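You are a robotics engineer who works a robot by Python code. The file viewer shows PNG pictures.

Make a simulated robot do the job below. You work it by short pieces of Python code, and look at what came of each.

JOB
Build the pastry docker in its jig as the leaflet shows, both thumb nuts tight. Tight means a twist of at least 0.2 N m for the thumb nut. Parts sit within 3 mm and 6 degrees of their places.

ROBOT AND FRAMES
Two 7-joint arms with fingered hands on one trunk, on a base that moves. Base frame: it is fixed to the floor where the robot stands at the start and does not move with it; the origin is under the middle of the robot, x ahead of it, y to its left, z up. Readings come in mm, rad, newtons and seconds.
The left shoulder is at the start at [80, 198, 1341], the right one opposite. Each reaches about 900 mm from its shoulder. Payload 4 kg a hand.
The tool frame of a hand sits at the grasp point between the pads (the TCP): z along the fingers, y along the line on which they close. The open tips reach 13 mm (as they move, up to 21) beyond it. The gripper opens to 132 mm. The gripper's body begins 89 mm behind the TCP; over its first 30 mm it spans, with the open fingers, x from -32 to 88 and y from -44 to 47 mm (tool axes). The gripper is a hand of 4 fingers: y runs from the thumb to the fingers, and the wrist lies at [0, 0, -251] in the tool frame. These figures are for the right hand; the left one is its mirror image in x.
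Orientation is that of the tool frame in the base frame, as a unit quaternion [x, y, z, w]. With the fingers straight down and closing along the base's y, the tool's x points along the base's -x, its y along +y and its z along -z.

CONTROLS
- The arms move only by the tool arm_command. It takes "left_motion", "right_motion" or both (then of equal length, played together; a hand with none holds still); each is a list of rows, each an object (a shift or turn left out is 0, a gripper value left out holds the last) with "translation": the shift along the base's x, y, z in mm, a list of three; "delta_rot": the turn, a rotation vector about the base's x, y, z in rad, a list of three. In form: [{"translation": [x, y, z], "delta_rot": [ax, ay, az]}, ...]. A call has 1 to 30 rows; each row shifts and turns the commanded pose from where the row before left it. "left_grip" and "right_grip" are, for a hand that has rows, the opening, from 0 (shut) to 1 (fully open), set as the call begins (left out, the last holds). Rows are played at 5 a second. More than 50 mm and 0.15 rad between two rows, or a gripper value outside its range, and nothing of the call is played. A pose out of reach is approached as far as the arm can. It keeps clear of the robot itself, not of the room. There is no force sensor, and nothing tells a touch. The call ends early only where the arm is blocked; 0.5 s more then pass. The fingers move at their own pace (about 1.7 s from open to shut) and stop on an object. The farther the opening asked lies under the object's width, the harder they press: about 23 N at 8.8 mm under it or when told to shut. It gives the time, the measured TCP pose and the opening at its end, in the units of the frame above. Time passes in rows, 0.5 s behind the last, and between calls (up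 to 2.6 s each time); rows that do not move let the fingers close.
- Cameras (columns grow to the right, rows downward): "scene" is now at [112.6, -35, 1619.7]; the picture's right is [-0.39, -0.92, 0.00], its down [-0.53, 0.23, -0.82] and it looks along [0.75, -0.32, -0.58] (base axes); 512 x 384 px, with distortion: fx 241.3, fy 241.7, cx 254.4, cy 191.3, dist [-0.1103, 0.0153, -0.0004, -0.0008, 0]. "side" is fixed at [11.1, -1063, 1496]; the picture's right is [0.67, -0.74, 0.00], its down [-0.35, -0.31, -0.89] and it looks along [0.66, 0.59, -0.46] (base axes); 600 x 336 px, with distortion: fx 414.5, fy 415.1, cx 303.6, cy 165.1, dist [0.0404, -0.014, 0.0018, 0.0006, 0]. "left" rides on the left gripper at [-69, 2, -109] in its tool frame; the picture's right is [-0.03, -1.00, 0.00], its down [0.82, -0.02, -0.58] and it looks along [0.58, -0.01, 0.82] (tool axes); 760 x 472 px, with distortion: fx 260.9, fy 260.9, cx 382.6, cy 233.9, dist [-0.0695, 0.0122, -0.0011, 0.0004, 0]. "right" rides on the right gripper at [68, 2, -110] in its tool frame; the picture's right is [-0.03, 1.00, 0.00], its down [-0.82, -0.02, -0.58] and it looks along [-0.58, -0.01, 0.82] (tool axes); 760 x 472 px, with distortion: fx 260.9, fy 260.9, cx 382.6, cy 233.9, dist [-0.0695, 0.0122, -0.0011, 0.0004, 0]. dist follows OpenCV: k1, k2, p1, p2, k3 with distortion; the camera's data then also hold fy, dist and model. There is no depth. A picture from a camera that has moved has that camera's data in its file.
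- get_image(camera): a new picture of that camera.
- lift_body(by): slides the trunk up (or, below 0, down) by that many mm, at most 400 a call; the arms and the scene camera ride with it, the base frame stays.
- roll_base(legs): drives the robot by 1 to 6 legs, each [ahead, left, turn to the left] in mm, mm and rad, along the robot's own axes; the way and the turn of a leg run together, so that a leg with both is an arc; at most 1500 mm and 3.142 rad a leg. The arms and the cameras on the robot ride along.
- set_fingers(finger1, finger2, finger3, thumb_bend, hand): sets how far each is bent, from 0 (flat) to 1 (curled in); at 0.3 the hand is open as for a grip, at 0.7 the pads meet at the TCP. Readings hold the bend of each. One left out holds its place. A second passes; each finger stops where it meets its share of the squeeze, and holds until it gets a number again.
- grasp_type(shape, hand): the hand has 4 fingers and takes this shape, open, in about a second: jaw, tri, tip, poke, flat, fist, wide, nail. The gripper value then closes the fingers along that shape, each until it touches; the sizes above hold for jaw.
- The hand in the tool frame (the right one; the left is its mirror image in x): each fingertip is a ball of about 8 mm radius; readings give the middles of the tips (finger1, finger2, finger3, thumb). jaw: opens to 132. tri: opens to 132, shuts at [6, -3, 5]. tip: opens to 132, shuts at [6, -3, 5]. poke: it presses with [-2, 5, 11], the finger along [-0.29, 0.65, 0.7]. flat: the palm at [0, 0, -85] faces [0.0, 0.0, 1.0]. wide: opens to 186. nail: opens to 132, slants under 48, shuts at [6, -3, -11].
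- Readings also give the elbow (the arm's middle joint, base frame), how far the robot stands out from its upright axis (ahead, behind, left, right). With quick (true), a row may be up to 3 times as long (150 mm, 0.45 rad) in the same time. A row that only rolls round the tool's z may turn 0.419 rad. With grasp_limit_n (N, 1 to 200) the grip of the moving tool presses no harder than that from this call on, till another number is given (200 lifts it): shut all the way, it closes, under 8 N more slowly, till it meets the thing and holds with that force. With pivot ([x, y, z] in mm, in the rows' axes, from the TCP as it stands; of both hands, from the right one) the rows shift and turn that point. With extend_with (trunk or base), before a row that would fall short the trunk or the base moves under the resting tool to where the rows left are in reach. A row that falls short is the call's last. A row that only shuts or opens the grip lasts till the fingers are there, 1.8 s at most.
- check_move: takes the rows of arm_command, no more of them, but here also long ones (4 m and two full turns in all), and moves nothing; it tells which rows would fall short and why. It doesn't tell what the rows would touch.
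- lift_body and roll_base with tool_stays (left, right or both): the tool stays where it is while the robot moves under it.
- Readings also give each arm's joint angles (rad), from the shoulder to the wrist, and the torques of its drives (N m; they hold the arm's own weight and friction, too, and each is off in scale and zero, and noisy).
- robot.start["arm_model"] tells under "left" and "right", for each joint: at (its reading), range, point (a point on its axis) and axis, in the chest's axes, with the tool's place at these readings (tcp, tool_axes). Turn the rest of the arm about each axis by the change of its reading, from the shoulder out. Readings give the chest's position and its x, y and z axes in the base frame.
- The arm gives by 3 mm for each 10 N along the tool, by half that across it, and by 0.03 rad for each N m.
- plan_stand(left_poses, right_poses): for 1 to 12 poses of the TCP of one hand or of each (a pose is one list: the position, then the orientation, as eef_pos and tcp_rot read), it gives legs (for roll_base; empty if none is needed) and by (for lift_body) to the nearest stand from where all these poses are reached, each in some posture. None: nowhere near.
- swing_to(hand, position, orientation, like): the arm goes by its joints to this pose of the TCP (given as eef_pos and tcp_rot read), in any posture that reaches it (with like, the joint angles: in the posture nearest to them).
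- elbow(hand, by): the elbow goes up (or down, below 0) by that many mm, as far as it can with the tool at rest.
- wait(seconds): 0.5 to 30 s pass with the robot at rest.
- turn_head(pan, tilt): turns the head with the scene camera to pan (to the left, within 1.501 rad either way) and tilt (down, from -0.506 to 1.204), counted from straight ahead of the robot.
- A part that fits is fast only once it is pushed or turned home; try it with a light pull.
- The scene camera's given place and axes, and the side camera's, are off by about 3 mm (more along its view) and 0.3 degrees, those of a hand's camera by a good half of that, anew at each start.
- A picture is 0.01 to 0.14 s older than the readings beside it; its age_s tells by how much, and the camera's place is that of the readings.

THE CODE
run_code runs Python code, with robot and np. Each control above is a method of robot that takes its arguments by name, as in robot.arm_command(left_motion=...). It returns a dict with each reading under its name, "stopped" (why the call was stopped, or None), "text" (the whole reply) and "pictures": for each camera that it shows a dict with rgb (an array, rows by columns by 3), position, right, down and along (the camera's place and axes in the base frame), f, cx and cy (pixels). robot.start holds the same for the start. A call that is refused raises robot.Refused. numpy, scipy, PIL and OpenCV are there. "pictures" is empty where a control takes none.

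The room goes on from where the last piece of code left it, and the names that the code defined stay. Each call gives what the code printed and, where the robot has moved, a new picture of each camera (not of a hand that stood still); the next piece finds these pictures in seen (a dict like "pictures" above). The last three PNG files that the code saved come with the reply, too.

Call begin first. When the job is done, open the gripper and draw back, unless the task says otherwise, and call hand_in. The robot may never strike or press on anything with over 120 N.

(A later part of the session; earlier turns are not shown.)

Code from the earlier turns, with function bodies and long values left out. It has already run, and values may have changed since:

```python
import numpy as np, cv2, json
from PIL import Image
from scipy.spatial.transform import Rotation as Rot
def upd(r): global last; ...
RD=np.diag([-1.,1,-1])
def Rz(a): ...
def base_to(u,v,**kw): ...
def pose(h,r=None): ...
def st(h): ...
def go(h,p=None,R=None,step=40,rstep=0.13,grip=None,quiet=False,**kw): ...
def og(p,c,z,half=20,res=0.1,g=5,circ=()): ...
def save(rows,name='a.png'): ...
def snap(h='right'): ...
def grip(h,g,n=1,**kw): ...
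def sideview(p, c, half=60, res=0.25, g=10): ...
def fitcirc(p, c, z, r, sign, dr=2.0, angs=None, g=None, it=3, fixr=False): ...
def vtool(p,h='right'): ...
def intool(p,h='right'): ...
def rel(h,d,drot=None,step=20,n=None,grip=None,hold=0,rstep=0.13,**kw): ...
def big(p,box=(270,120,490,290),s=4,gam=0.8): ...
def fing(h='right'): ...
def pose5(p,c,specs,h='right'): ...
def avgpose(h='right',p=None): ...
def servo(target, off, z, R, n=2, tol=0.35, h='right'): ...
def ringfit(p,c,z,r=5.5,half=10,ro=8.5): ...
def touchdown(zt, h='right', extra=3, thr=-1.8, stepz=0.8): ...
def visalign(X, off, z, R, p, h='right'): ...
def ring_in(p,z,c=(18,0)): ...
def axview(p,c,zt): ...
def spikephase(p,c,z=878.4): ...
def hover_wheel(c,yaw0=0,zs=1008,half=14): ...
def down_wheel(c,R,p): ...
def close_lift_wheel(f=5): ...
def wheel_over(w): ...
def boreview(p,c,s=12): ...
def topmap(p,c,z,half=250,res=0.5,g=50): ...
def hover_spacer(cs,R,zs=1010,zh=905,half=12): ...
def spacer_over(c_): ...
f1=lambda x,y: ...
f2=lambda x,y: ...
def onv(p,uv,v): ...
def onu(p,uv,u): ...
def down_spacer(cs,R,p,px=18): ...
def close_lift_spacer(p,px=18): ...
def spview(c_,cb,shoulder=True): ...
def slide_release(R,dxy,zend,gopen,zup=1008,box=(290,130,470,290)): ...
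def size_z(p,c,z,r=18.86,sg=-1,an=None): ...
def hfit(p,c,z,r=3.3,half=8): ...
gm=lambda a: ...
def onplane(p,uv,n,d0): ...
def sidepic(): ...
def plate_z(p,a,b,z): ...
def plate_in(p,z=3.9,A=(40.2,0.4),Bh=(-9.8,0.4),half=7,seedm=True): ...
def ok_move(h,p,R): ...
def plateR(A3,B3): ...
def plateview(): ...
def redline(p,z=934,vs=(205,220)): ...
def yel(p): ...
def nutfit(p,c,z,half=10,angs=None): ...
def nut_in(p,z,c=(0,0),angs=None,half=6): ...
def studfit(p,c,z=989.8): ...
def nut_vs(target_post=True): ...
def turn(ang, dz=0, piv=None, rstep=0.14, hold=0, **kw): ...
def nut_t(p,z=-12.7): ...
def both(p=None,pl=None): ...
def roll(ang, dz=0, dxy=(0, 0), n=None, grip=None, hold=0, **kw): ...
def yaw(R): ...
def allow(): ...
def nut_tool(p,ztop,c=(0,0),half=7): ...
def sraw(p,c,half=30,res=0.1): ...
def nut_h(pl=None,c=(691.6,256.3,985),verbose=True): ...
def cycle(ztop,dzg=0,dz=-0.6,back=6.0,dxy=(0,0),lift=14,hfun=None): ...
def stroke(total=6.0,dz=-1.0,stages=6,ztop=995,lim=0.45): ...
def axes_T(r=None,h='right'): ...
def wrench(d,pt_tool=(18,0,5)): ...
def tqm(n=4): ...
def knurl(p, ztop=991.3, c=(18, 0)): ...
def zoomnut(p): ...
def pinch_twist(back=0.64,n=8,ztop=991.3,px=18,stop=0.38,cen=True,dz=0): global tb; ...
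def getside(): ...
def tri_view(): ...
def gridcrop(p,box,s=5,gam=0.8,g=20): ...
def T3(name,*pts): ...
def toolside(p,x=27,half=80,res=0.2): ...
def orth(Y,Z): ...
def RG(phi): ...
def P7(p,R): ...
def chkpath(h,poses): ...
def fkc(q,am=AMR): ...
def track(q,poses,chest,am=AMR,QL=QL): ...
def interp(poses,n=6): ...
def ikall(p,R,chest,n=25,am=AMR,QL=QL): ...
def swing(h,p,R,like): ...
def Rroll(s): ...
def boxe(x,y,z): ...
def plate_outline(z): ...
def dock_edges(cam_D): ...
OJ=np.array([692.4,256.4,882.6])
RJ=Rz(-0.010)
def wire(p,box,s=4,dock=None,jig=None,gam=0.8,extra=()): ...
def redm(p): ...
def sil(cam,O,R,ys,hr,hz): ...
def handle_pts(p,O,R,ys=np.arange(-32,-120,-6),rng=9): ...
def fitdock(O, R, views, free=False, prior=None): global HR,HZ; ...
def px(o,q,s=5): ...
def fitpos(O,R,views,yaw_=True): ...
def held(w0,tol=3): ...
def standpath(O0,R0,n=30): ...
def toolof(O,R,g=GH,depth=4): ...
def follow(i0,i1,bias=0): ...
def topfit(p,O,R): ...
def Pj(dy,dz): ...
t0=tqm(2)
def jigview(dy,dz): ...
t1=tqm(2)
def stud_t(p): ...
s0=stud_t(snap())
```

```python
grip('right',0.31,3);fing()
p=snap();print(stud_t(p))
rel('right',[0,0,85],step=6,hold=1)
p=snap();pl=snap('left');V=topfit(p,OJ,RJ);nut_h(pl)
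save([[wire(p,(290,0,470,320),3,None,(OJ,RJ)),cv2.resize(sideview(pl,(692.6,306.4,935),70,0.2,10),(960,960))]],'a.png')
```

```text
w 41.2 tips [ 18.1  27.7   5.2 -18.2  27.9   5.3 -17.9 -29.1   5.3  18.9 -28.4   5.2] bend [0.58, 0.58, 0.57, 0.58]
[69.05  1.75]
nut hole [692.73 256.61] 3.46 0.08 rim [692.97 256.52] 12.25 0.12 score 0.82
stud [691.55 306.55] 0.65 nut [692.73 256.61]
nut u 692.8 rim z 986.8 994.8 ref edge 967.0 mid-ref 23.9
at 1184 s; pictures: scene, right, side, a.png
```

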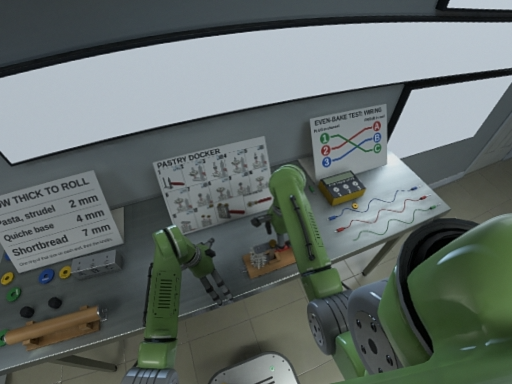

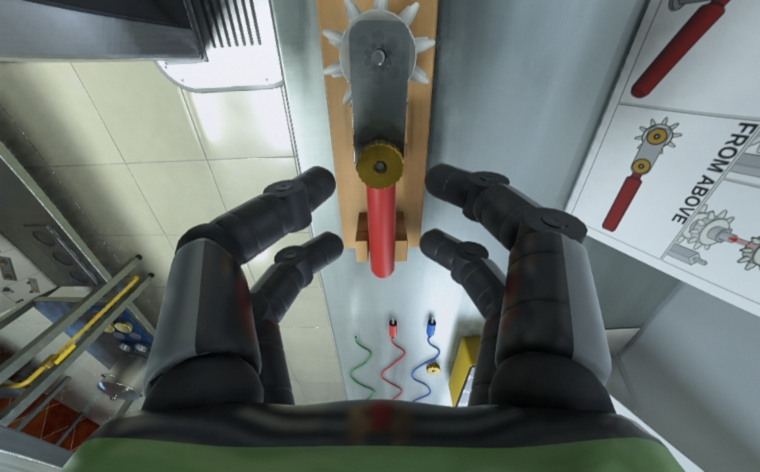

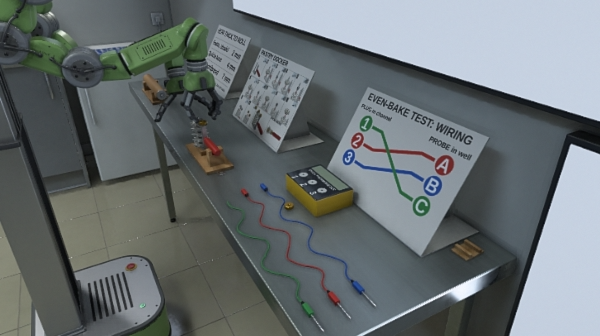

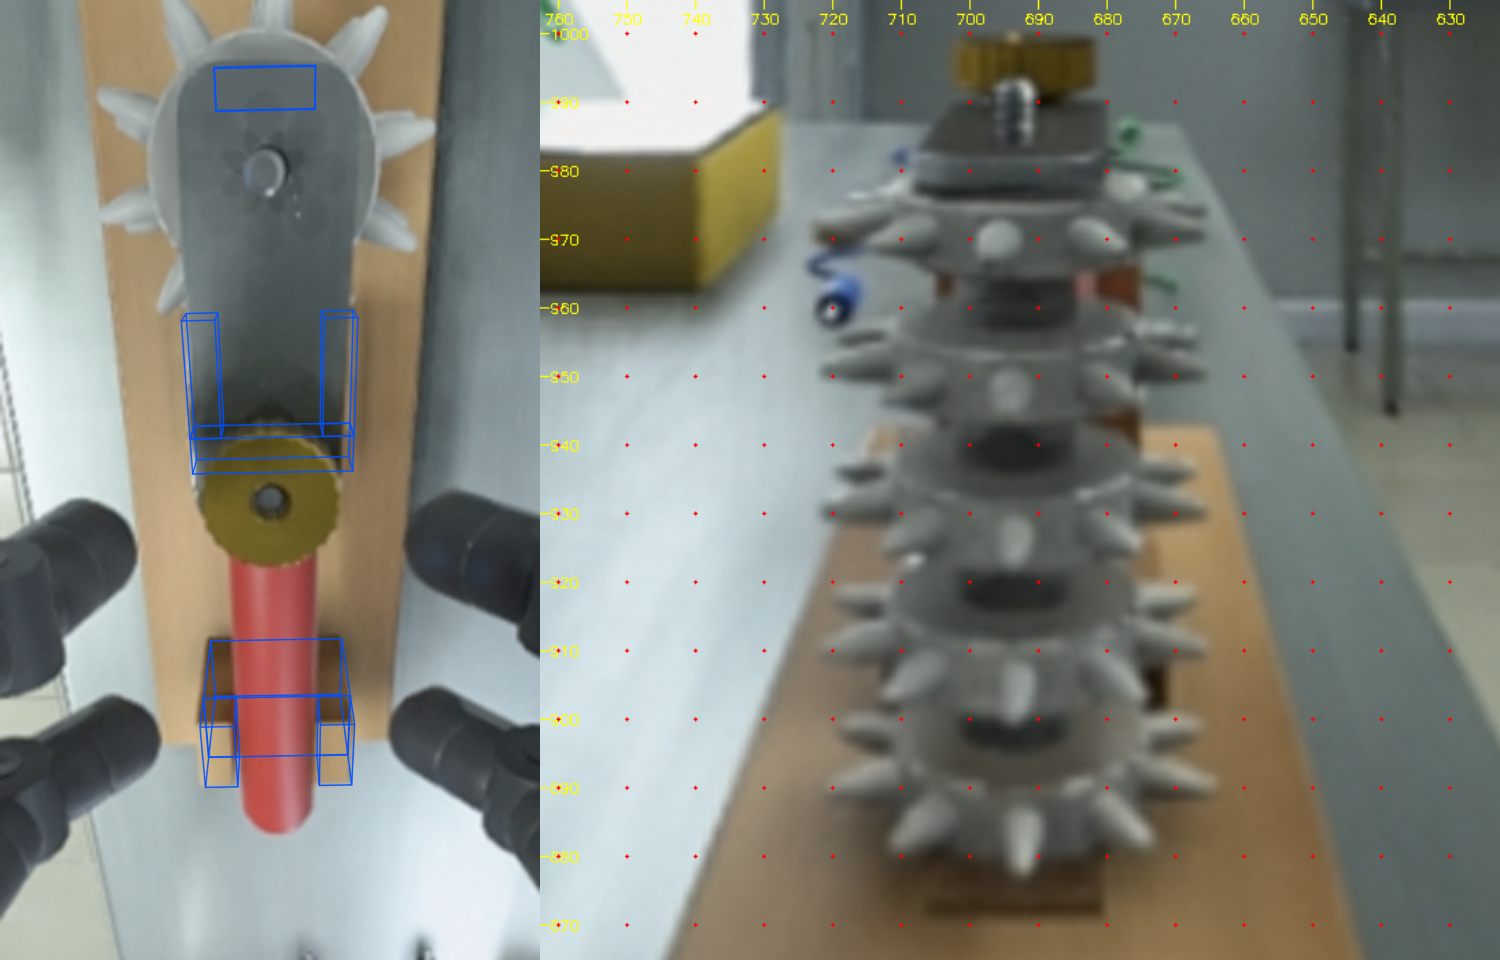

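```python
rel('right',[0,0,25],step=15)
r=base_to(254,262,tool_stays='left');st('left');st('right')
if ok_move('right',[779,-176,1000],RD):
    go('right',[770,-170,1010],RD)
    upd(robot.grasp_type(shape='nail',hand='right'));grip('right',0.2,2,grasp_limit_n=12);fing()
    go('right',[779,-176,940],RD,step=20);rel('right',[0,0,0],hold=1)
    p=snap();ZN=881.3;c=nutfit(p,(779,-176),ZN)
    Image.fromarray(og(p,(779,-176),ZN,50,0.125,10)).save('a.png')
```

```text
base T [250.21 258.9    0.  ] -0.322 None
left T [691.08 446.6  939.1 ] z [ 0.   -0.36 -0.93] y [-1.   -0.01 -0.  ] w 184.0 q [0.237, -0.3, 0.778, 1.36, 2.583, 2.436, -1.051] chest 1421.4
right T [ 692.96   23.44 1043.9 ] z [ 0.01  0.01 -1.  ] y [1.   0.   0.01] w 41.2 q [0.101, -0.607, 1.56, 0.997, 1.018, -2.522, 0.895] chest 1421.4
right T [ 769.63 -172.58 1009.2 ] z [ 0.  0. -1.] y [0. 1. 0.] w 41.2 q [0.48, 0.213, 0.737, 0.965, 0.96, -2.461, -1.103] chest 1425.9
w 27.0 tips [ 17.7  20.4 -11.6 -18.1  20.  -10.9 -17.5 -19.2 -11.3  19.8 -22.8 -11.8] bend [0.68, 0.68, 0.68, 0.51]
right T [ 780.72 -177.62  940.4 ] z [-0.  0. -1.] y [0. 1. 0.] w 26.8 q [0.476, 0.309, 0.501, 0.93, 0.756, -2.162, -1.3] chest 1425.9
nut hole [ 777.05 -174.98] 3.38 0.11 rim [ 777.25 -174.85] 12.28 0.05 score 0.95
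at 1198 s; pictures: scene, right, side, a.png
```

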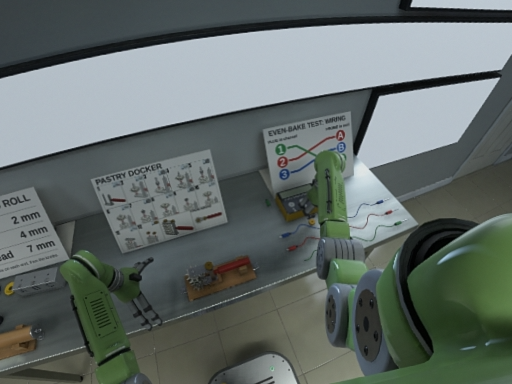

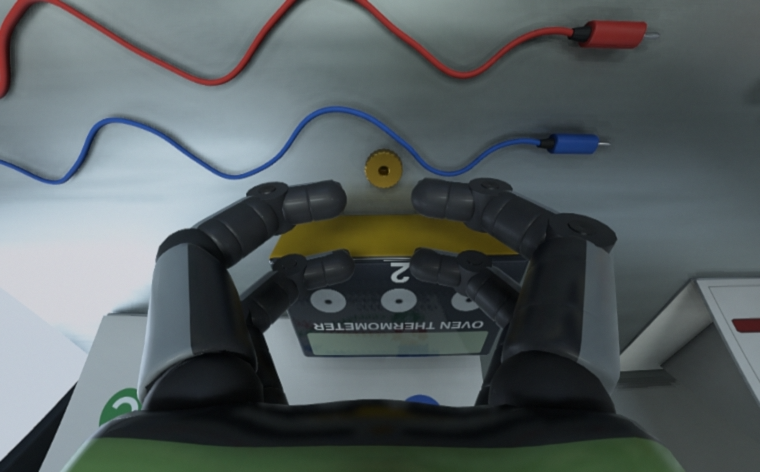

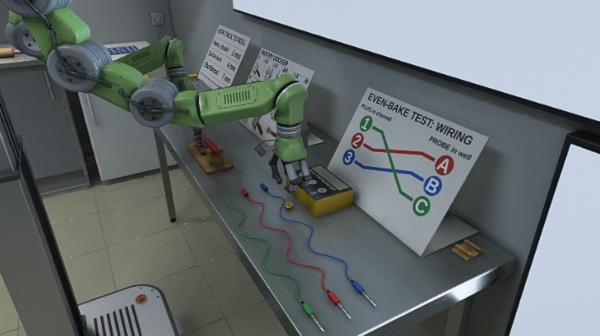

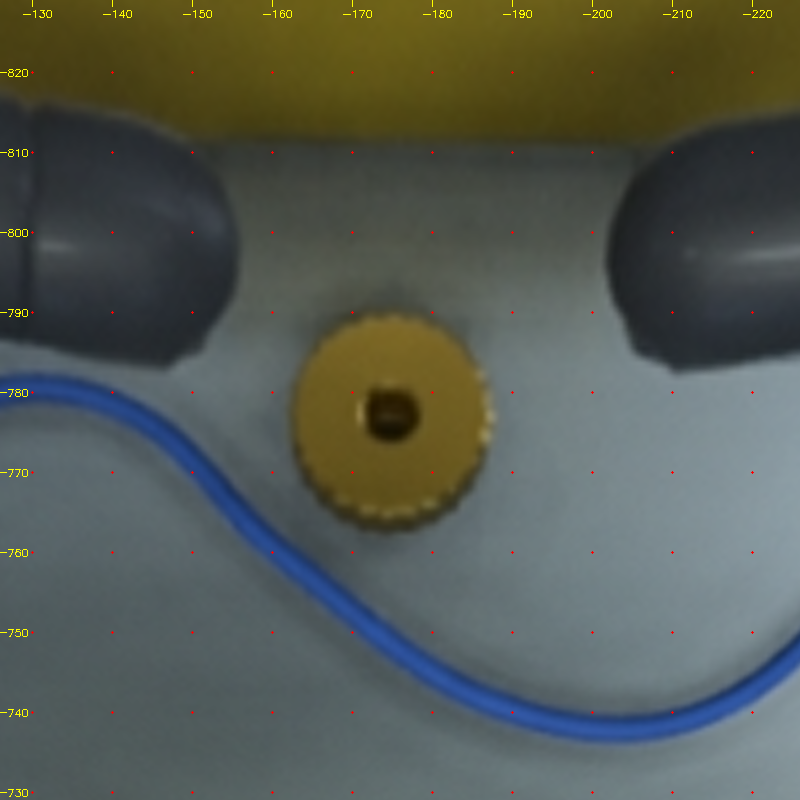

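```python
ZN=881.0
for z in (905,884,874):
    visalign(c,(-0.3,0.3,0),z,RD,p);p=snap();c=nutfit(p,c,ZN);print(vtool(p)[0],avgpose('right',p)[0])
visalign(c,(-0.3,0.3,0),872,RD,p);p=snap();i0=big(p,(290,150,470,300),4)
touchdown(868);rel('right',[0,0,0.5],hold=1)
p=snap();print(nut_t(p),avgpose('right',p)[0]);save([[i0,big(p,(290,150,470,300),4)]],'a.png')
```

```text
nut hole [ 777.52 -174.61] 3.38 0.1 rim [ 777.65 -174.39] 12.33 0.05 score 0.95
[ 776.61 -174.44  903.65] [ 776.95 -174.54  903.27]
nut hole [ 776.57 -173.57] 3.36 0.11 rim [ 776.6  -173.44] 12.28 0.05 score 0.96
[ 776.45 -174.55  883.46] [ 776.87 -174.93  883.56]
nut hole [ 777.41 -174.09] 3.74 0.09 rim [ 777.19 -174.12] 12.29 0.05 score 0.91
[ 776.46 -174.02  875.71] [ 776.87 -174.2   875.9 ]
touch after 4 steps, torque -2.06 z 867.2
[-1.35 -0.12] [ 777.96 -173.12  867.48]
at 1205 s; pictures: scene, right, side, a.png
```

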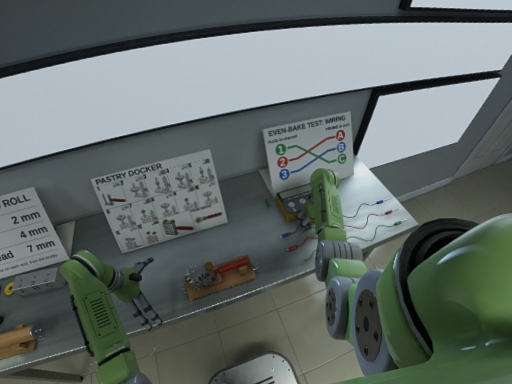

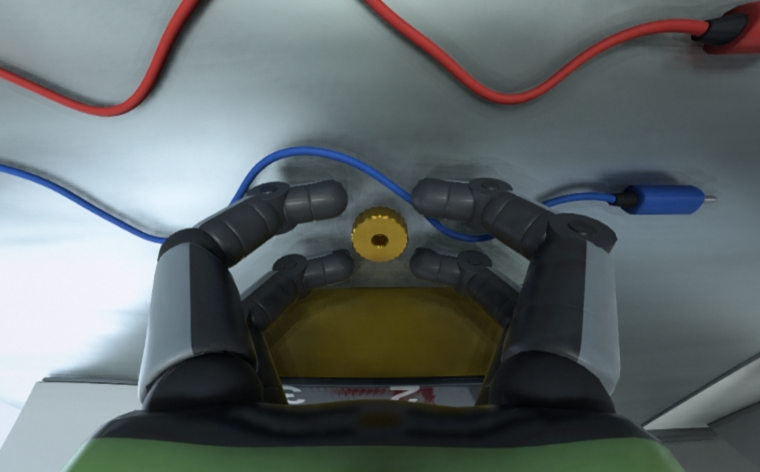

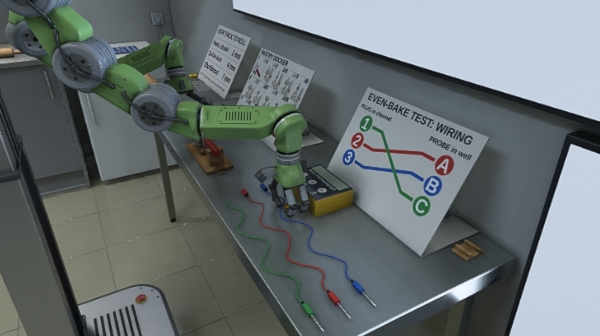

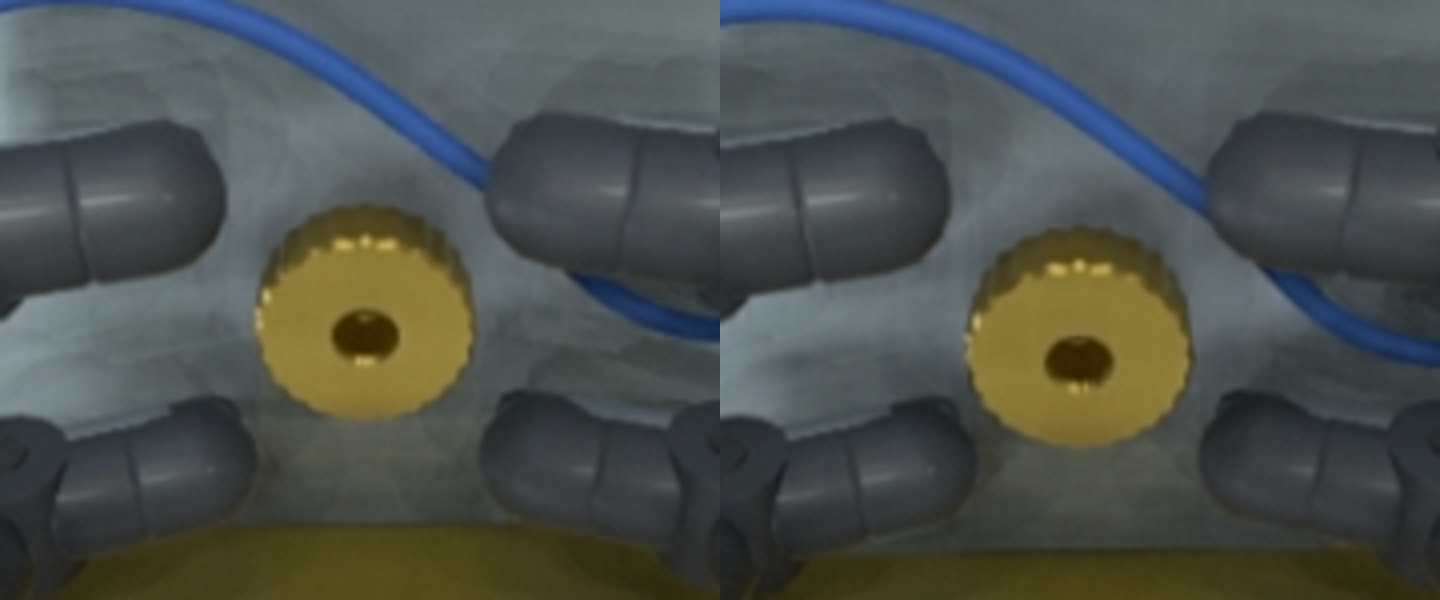

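```python
tp,tR=pose('right');rel('right',tR@np.array([-0.6,-0.3,-0.4]),hold=1);p=snap();print(nut_t(p))
grip('right',0,1,grasp_limit_n=12);upd(robot.wait(seconds=3));fing()
pa=snap();print(nut_t(pa))
rel('right',[0,0,10],step=4,hold=1);pb=snap();print(nut_t(pb));upd(robot.wait(seconds=2));pc=snap();print(nut_t(pc));fing()
save([[big(x,(290,130,470,300),3) for x in (pa,pb,pc)]],'a.png')
```

```text
[-1.41  0.02]
w 0.0 tips [ 18.5   4.1 -11.2 -18.6   5.3 -10.9 -18.   -6.  -11.1  19.   -5.7 -11.1] bend [0.76, 0.76, 0.75, 0.86]
[-0.65 -0.25]
[-1.08 -0.32]
[-1.09 -0.32]
w 0.0 tips [ 18.5   4.1 -11.2 -18.6   5.3 -10.9 -18.   -6.  -11.1  19.   -5.7 -11.1] bend [0.76, 0.76, 0.75, 0.86]
at 1212 s; pictures: scene, right, side, a.png
```

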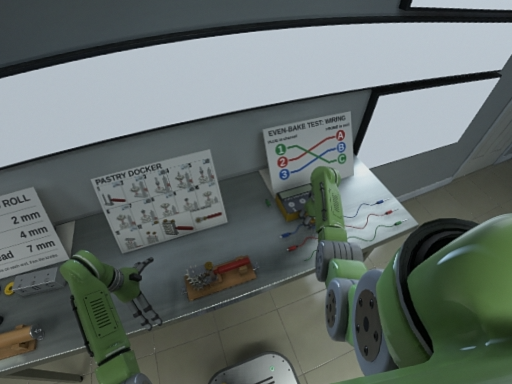

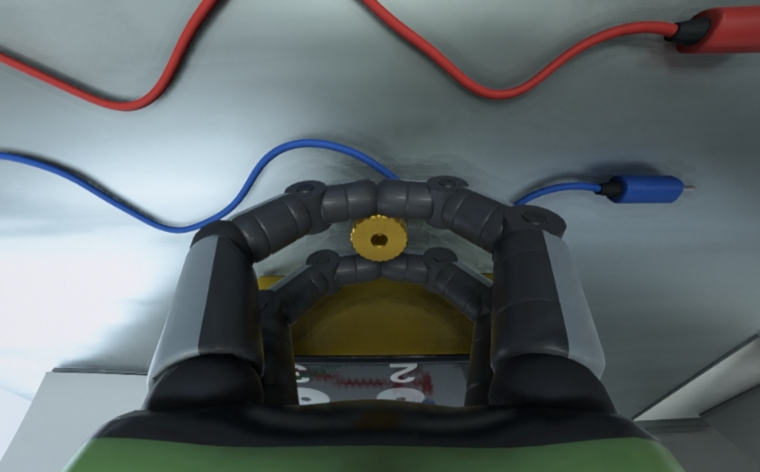

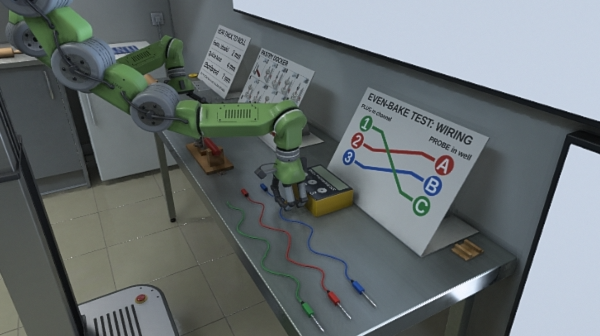

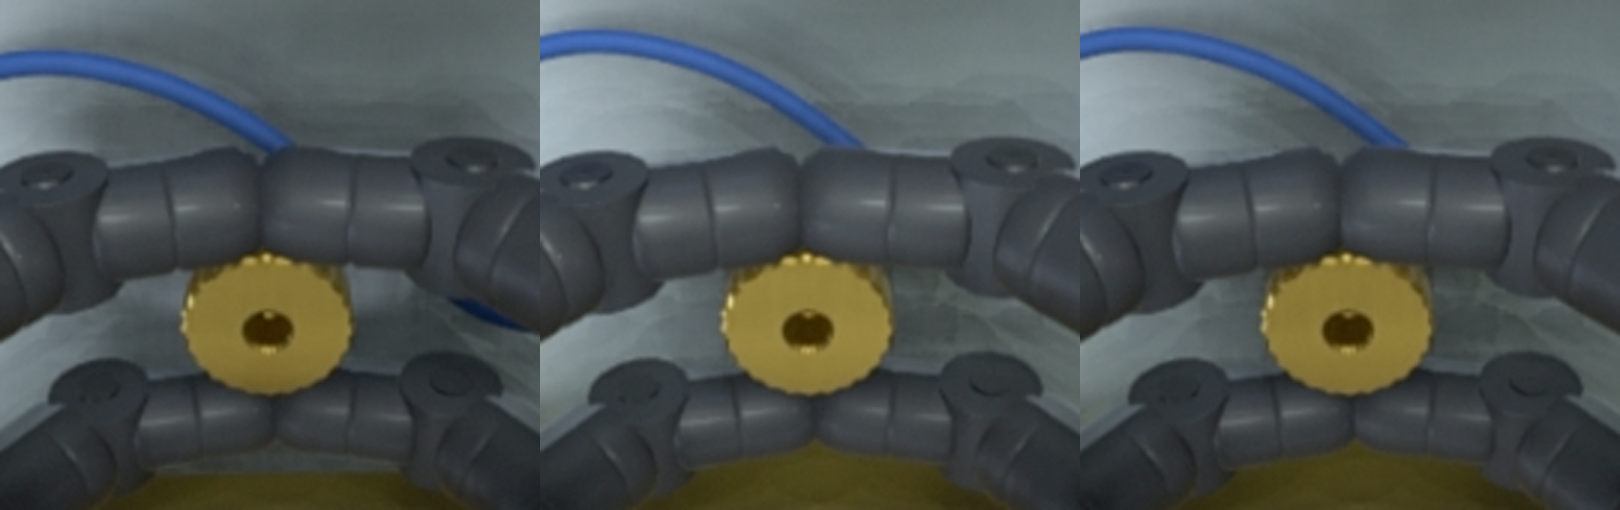

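```python
rel('right',[0,0,30],step=8);rel('right',[0,0,105],step=20)
RN=Rz(np.pi/2)@RD
r=chkpath('right',[(np.array([700,50,1020.]),Rz(np.pi/4)@RD),(np.array([692.3,306,1015.]),RN),(np.array([692.3,306,982.]),RN)])
if 'every row' in r['text']:
    go('right',[700,50,1020],Rz(np.pi/4)@RD,step=25);print(nut_t(snap()))
    go('right',[692.3,306,1015],RN,step=25);rel('right',[0,0,0],hold=1)
    p=snap();print(nut_t(p));c=nutfit(p,(692.6,256.5),991.6)
    Image.fromarray(big(p,(290,40,470,300),4)).save('a.png')
```

```text
10 every row is in reach
right fingertips at the last pose, as now bent (base frame): [[743.0, 62.0, 993.0], [753.0, 97.0, 993.0], [765.0, 93.0, 993.0], [753.0, 58.0, 993.0]]
right T [ 701.6   50.4 1018.8] z [-0. -0. -1.] y [-0.7   0.71 -0.  ] w 0.0 q [0.014, -0.421, 1.183, 1.216, 1.07, -2.611, -1.302] chest 1433.0
[-0.6  -0.18]
right T [ 691.9   303.65 1015.4 ] z [-0.  0. -1.] y [-1. -0.  0.] w 0.0 q [-0.606, -0.126, 1.068, 0.979, 0.974, -2.484, -1.571] chest 1433.3
[-0.61 -0.49]
nut hole [692.65 255.48] 3.11 0.08 rim [692.71 256.35] 12.88 0.06 score 0.71
at 1222 s; pictures: scene, right, side, a.png
```

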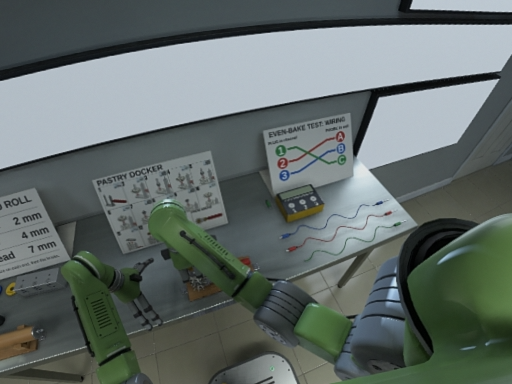

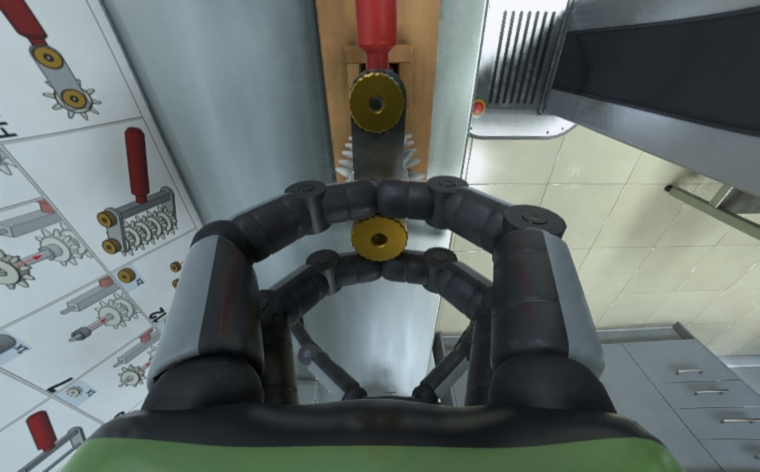

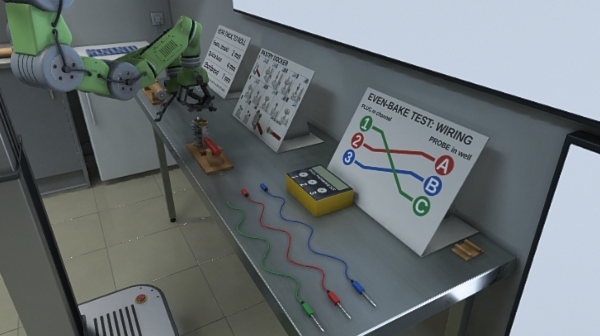

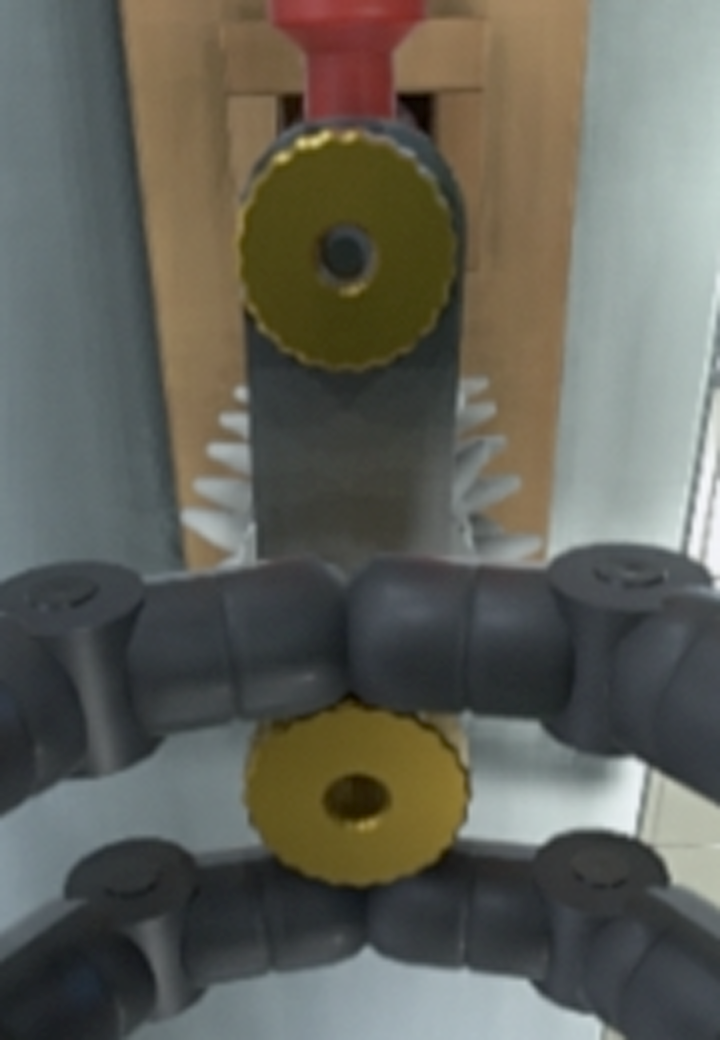

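```python
def nut1fit(p,c=(692.6,256.5),z=991.6):
    c2,r2,e2=fitcirc(p,c,z,12.3,-1,2.0,np.arange(0,360,3),g=yel(p));c2,r2,e2=fitcirc(p,c2,z,12.3,-1,1.2,np.arange(0,360,3),g=yel(p));return np.array(c2),round(r2,2),round(e2,2)
print(nut1fit(p))
rel('right',[0,40,0],step=15,hold=1);p=snap()
n1=nut1fit(p);s=studfit(p,(692.5,306.4));print(n1,s,s[0]-n1[0])
a=og(p,(692.5,282),989.8,40,0.08,10,circ=[(s[0][0],s[0][1],2.0),(s[0][0],s[0][1],3.0)])
Image.fromarray((255*(a/255.)**0.7).astype(np.uint8)).save('a.png')
```

```text
(array([692.78, 256.39]), np.float64(12.84), 0.09)
(array([693.08, 255.84]), np.float64(12.26), 0.06) (array([693.95, 302.65]), 0.67) [ 0.87 46.81]
at 1223 s; pictures: scene, right, side, a.png
```

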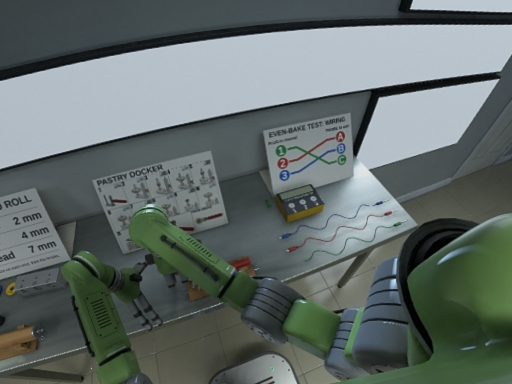

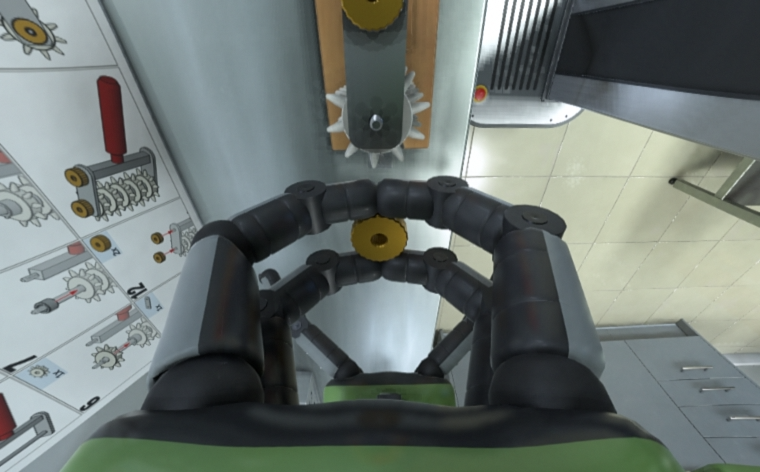

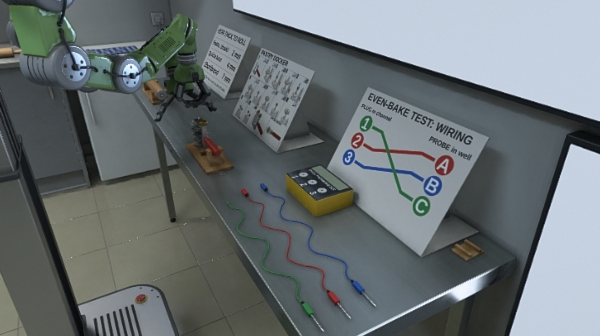

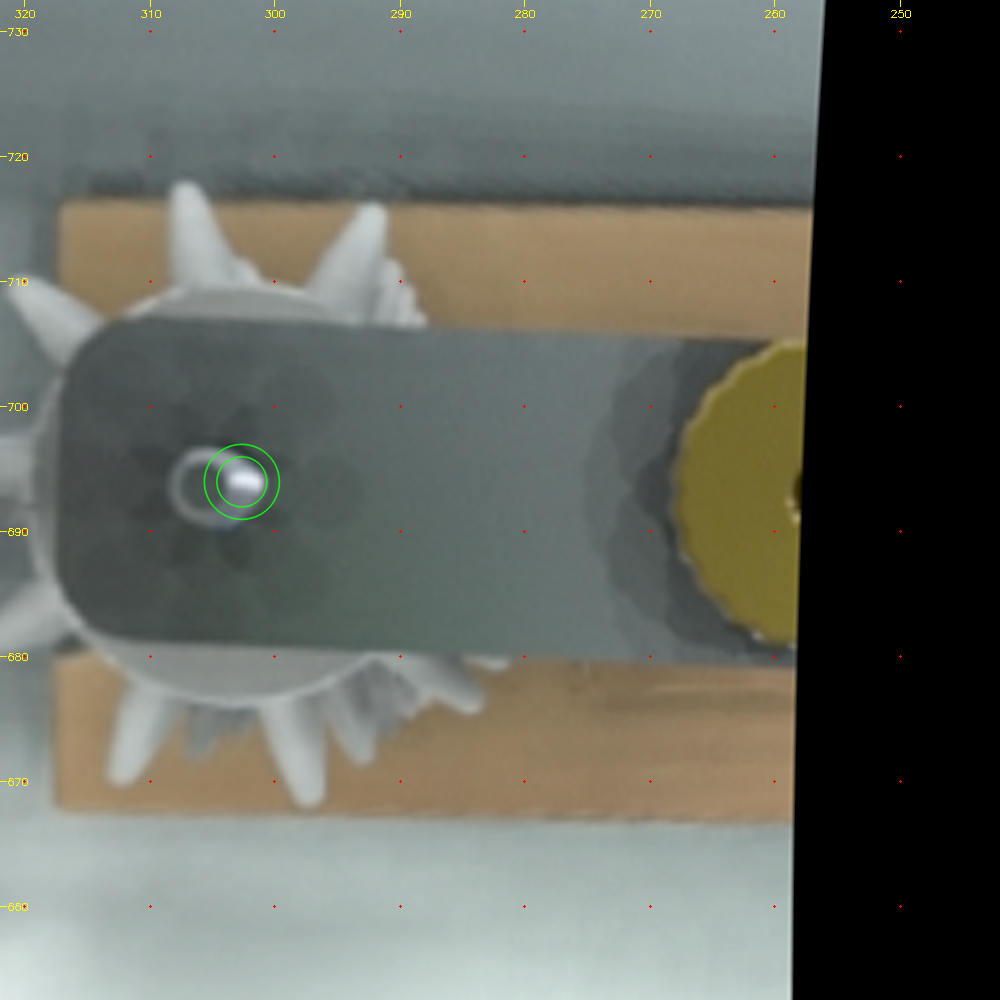

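```python
DS2=np.array([0.6,49.9])
def nut2_vs():
    p=snap();tp,tR=vtool(p);c=nut_t(p,-13.0);N=tp+tR@np.r_[c,-2.0];n1,r,e=nut1fit(p);T=n1+DS2
    print('nut1',n1,r,e,'held',c,'nut bottom',N,'to go',T-N[:2],'axis',tR[:,2].round(3));return p,T-N[:2],N,tR
rel('right',[0.5,-38,-10],step=12,hold=1)
for zt in (997,993,993):
    p,off,N,tR=nut2_vs();rel('right',[off[0]*0.9,off[1]*0.9,zt-N[2]],Rot.from_matrix(RN@tR.T).as_rotvec()*0.6,step=4,hold=1)
p,off,N,tR=nut2_vs();pl=snap('left')
save([[cv2.resize(big(p,(290,40,470,300),3),(554,800)),sideview(pl,(692.8,306.3,995),40,0.1,10)]],'a.png')
```

```text
nut1 [693.34 256.2 ] 12.61 0.09 held [-0.38 -0.47] nut bottom [ 694.25  307.84 1007.35] to go [-0.31 -1.74] axis [-0.01  0.   -1.  ]
nut1 [691.91 255.42] 12.67 0.08 held [-0.38 -0.48] nut bottom [692.65 305.03 997.86] to go [-0.14  0.3 ] axis [ 0. -0. -1.]
nut1 [692.01 255.88] 12.73 0.08 held [-0.35 -0.42] nut bottom [692.59 305.79 994.5 ] to go [ 0.01 -0.02] axis [ 0.  0. -1.]
nut1 [692.46 255.36] 12.69 0.08 held [-0.38 -0.45] nut bottom [693.19 305.4  992.05] to go [-0.13 -0.14] axis [ 0.  0. -1.]
at 1227 s; pictures: scene, right, side, a.png
```

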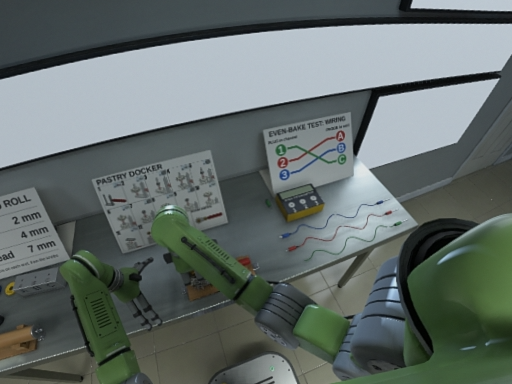

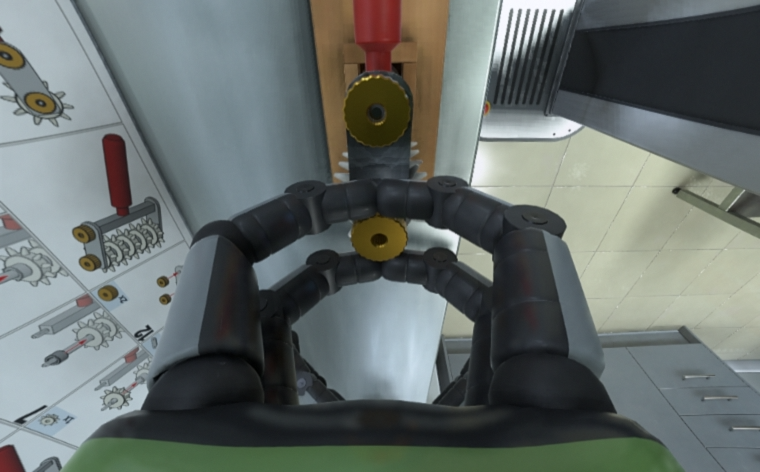

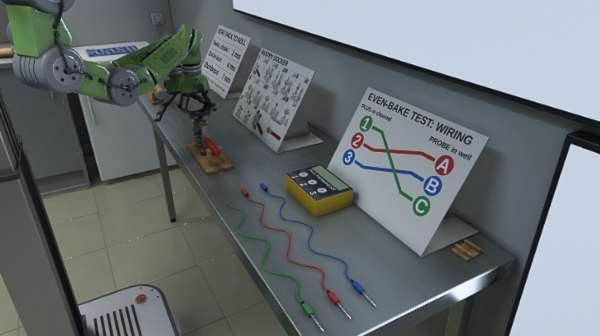

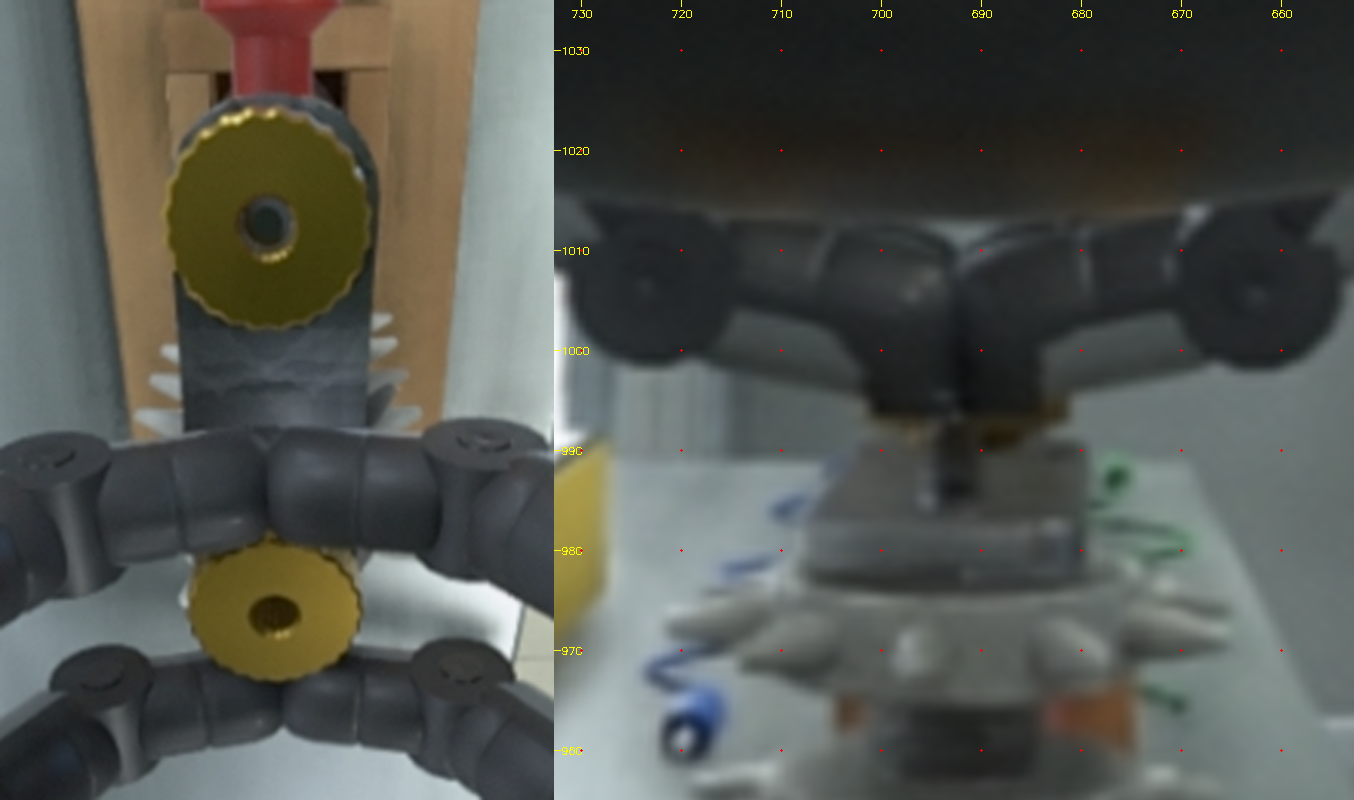

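```python
rel('right',[0.1,-0.1,-0.8],hold=1);t0=tqm(3)
for k in range(12):
    rel('right',[0,0,-0.8]);w=wrench(tqm(2)-t0,(0,0,-8));p=snap();tp,_=avgpose('right',p)
    print(k,tp.round(1),w.round(1),nut_t(p,-13))
    if w[2]<-2.0: break
pl=snap('left')
save([[cv2.resize(big(p,(290,40,470,300),3),(554,800)),sideview(pl,(692.8,306.3,995),40,0.1,10)]],'a.png');st('right')
```

```text
0 [691.8 306.3 988.4] [ 0.1 -0.1  0.1  0. ] [-0.39 -0.47]
1 [692.1 305.8 987.3] [ 0.2  0.1 -0.   0. ] [-0.39 -0.5 ]
2 [692.5 305.6 986.6] [-0.8 -0.4  0.6  0. ] [-0.36 -0.47]
3 [694.4 305.6 985.9] [ 0.3 -0.3 -0.2  0. ] [-0.4  -0.43]
4 [693.8 304.9 985.3] [ 0.2 -0.   0.1 -0. ] [-0.32 -0.42]
5 [693.5 305.1 985.1] [-0.1 -0.5  0.  -0. ] [-0.52 -0.47]
6 [692.5 306.  984.1] [-0.5 -1.5  0.7 -0. ] [ 0.37 -0.82]
7 [693.3 305.  983.8] [ 0.2 -1.1 -0.8  0. ] [ 0.07 -0.45]
8 [692.8 304.7 983.1] [-0.4 -1.8 -1.1 -0. ] [-0.35 -0.72]
9 [692.2 305.  982.2] [-1.1 -2.2 -2.1 -0. ] [-1.39 -0.95]
right T [691.69 304.94 982.2 ] z [ 0.  0. -1.] y [-1.  0. -0.] w 0.0 q [-0.609, -0.11, 0.955, 1.026, 0.894, -2.375, -1.646] chest 1429.7
at 1239 s; pictures: scene, right, side, a.png
```

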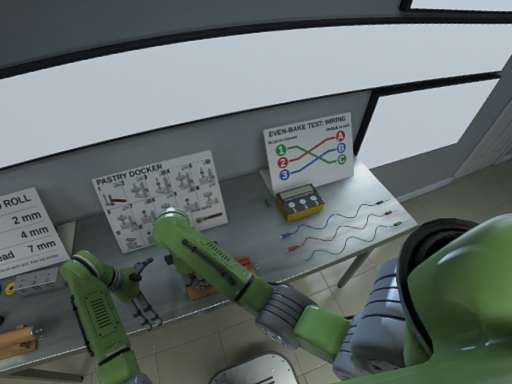

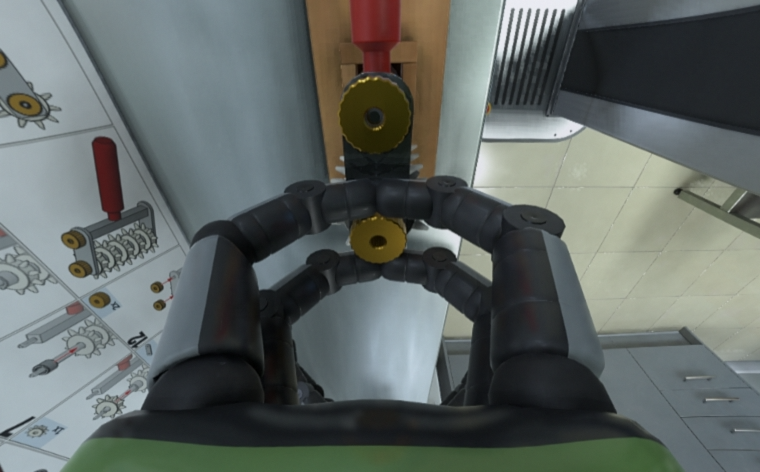

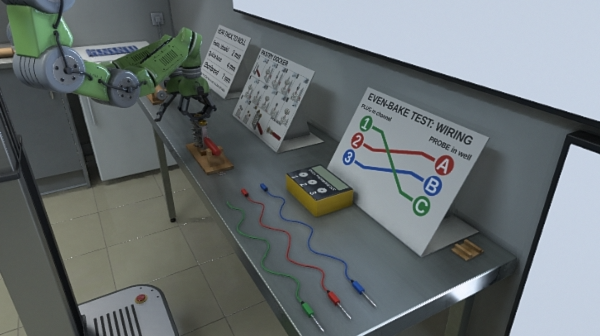

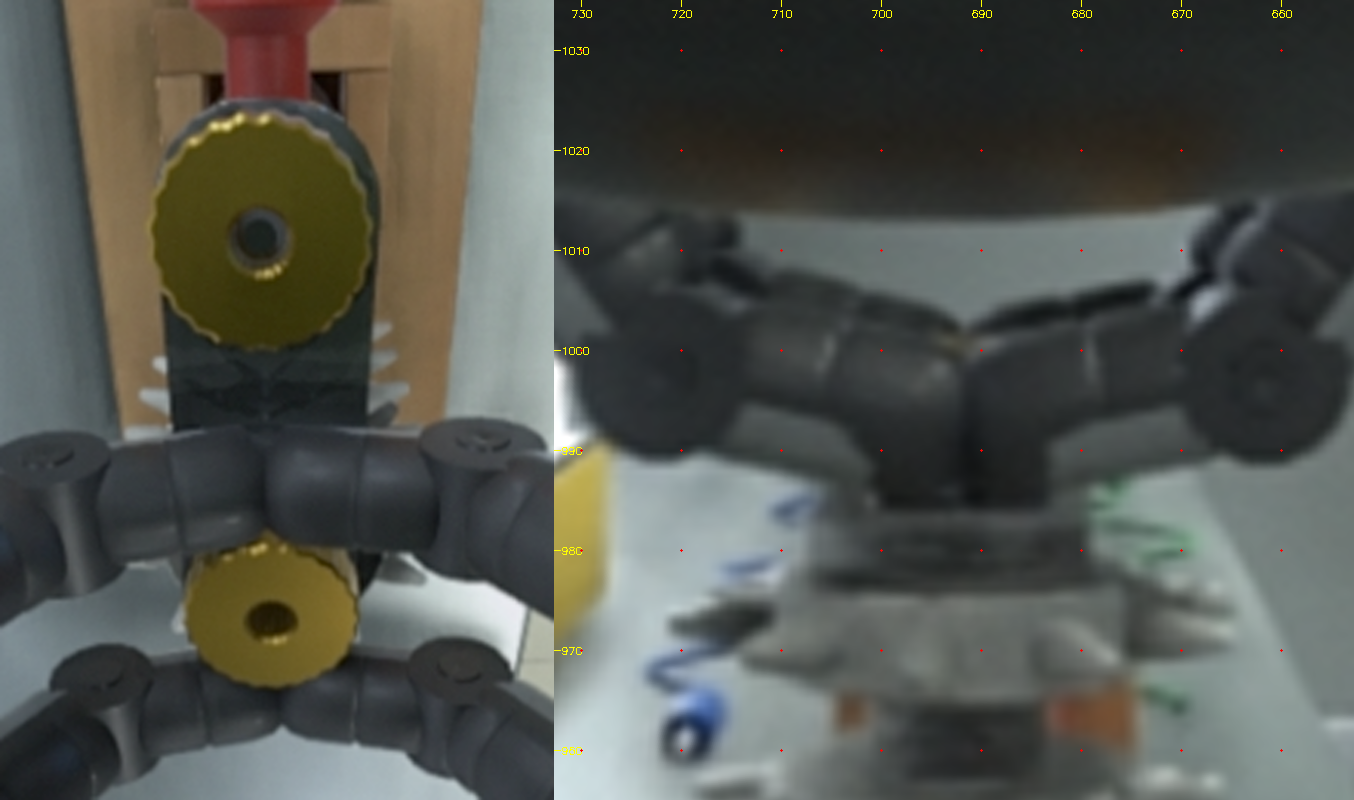

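```python
rel('right',[0.4,0.3,0.4],hold=1)
turn(-0.33,0,(-0.5,-0.6),rstep=0.1);print(wrench(tqm(2)-t0,(0,0,-8)).round(1),nut_t(snap(),-13))
turn(0.66,-0.1,(-0.5,-0.6),rstep=0.1);print(wrench(tqm(2)-t0,(0,0,-8)).round(1),nut_t(snap(),-13))
grip('right',0.14,3);fing();pa=snap()
rel('right',[0,0,12],step=3);rel('right',[0,0,35],step=10,hold=1)
p=snap();pl=snap('left')
save([[cv2.resize(big(pa,(290,40,470,300),3),(554,800)),cv2.resize(big(p,(290,40,470,300),3),(554,800)),sideview(pl,(692.8,306.3,988),28,0.07,5)]],'a.png')
```

```text
[-0.9 -0.2  0.8 -0. ] [-1.38  0.61]
[ 0.5 -0.7 -0.5  0. ] [-1.5  -0.48]
w 17.6 tips [ 18.4  16.9 -11.5 -18.2  18.1 -10.8 -17.9 -17.9  -9.5  18.1 -16.5 -11.2] bend [0.7, 0.7, 0.7, 0.54]
Traceback (most recent call last):
  File "code180", line 7, in <module>
    save([[cv2.resize(big(pa,(290,40,470,300),3),(554,800)),cv2.resize(big(p,(290,40,470,300),3),(554,800)),sideview(pl,(692.8,306.3,988),28,0.07,5)]],'a.png')
    ~~~~^^^^^^^^^^^^^^^^^^^^^^^^^^^^^^^^^^^^^^^^^^^^^^^^^^^^^^^^^^^^^^^^^^^^^^^^^^^^^^^^^^^^^^^^^^^^^^^^^^^^^^^^^^^^^^^^^^^^^^^^^^^^^^^^^^^^^^^^^^^^^^^^^^^^^^^
  File "code10", line 30, in save
    Image.fromarray(np.vstack([np.hstack(r) for r in rows])).save(name)
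                               ~~~~~~~~~^^^
ValueError: all the input array dimensions except for the concatenation axis must match exactly, but along dimension 0, the array at index 0 has size 800 and the array at index 2 has size 799
at 1247 s; pictures: scene, right, side
```

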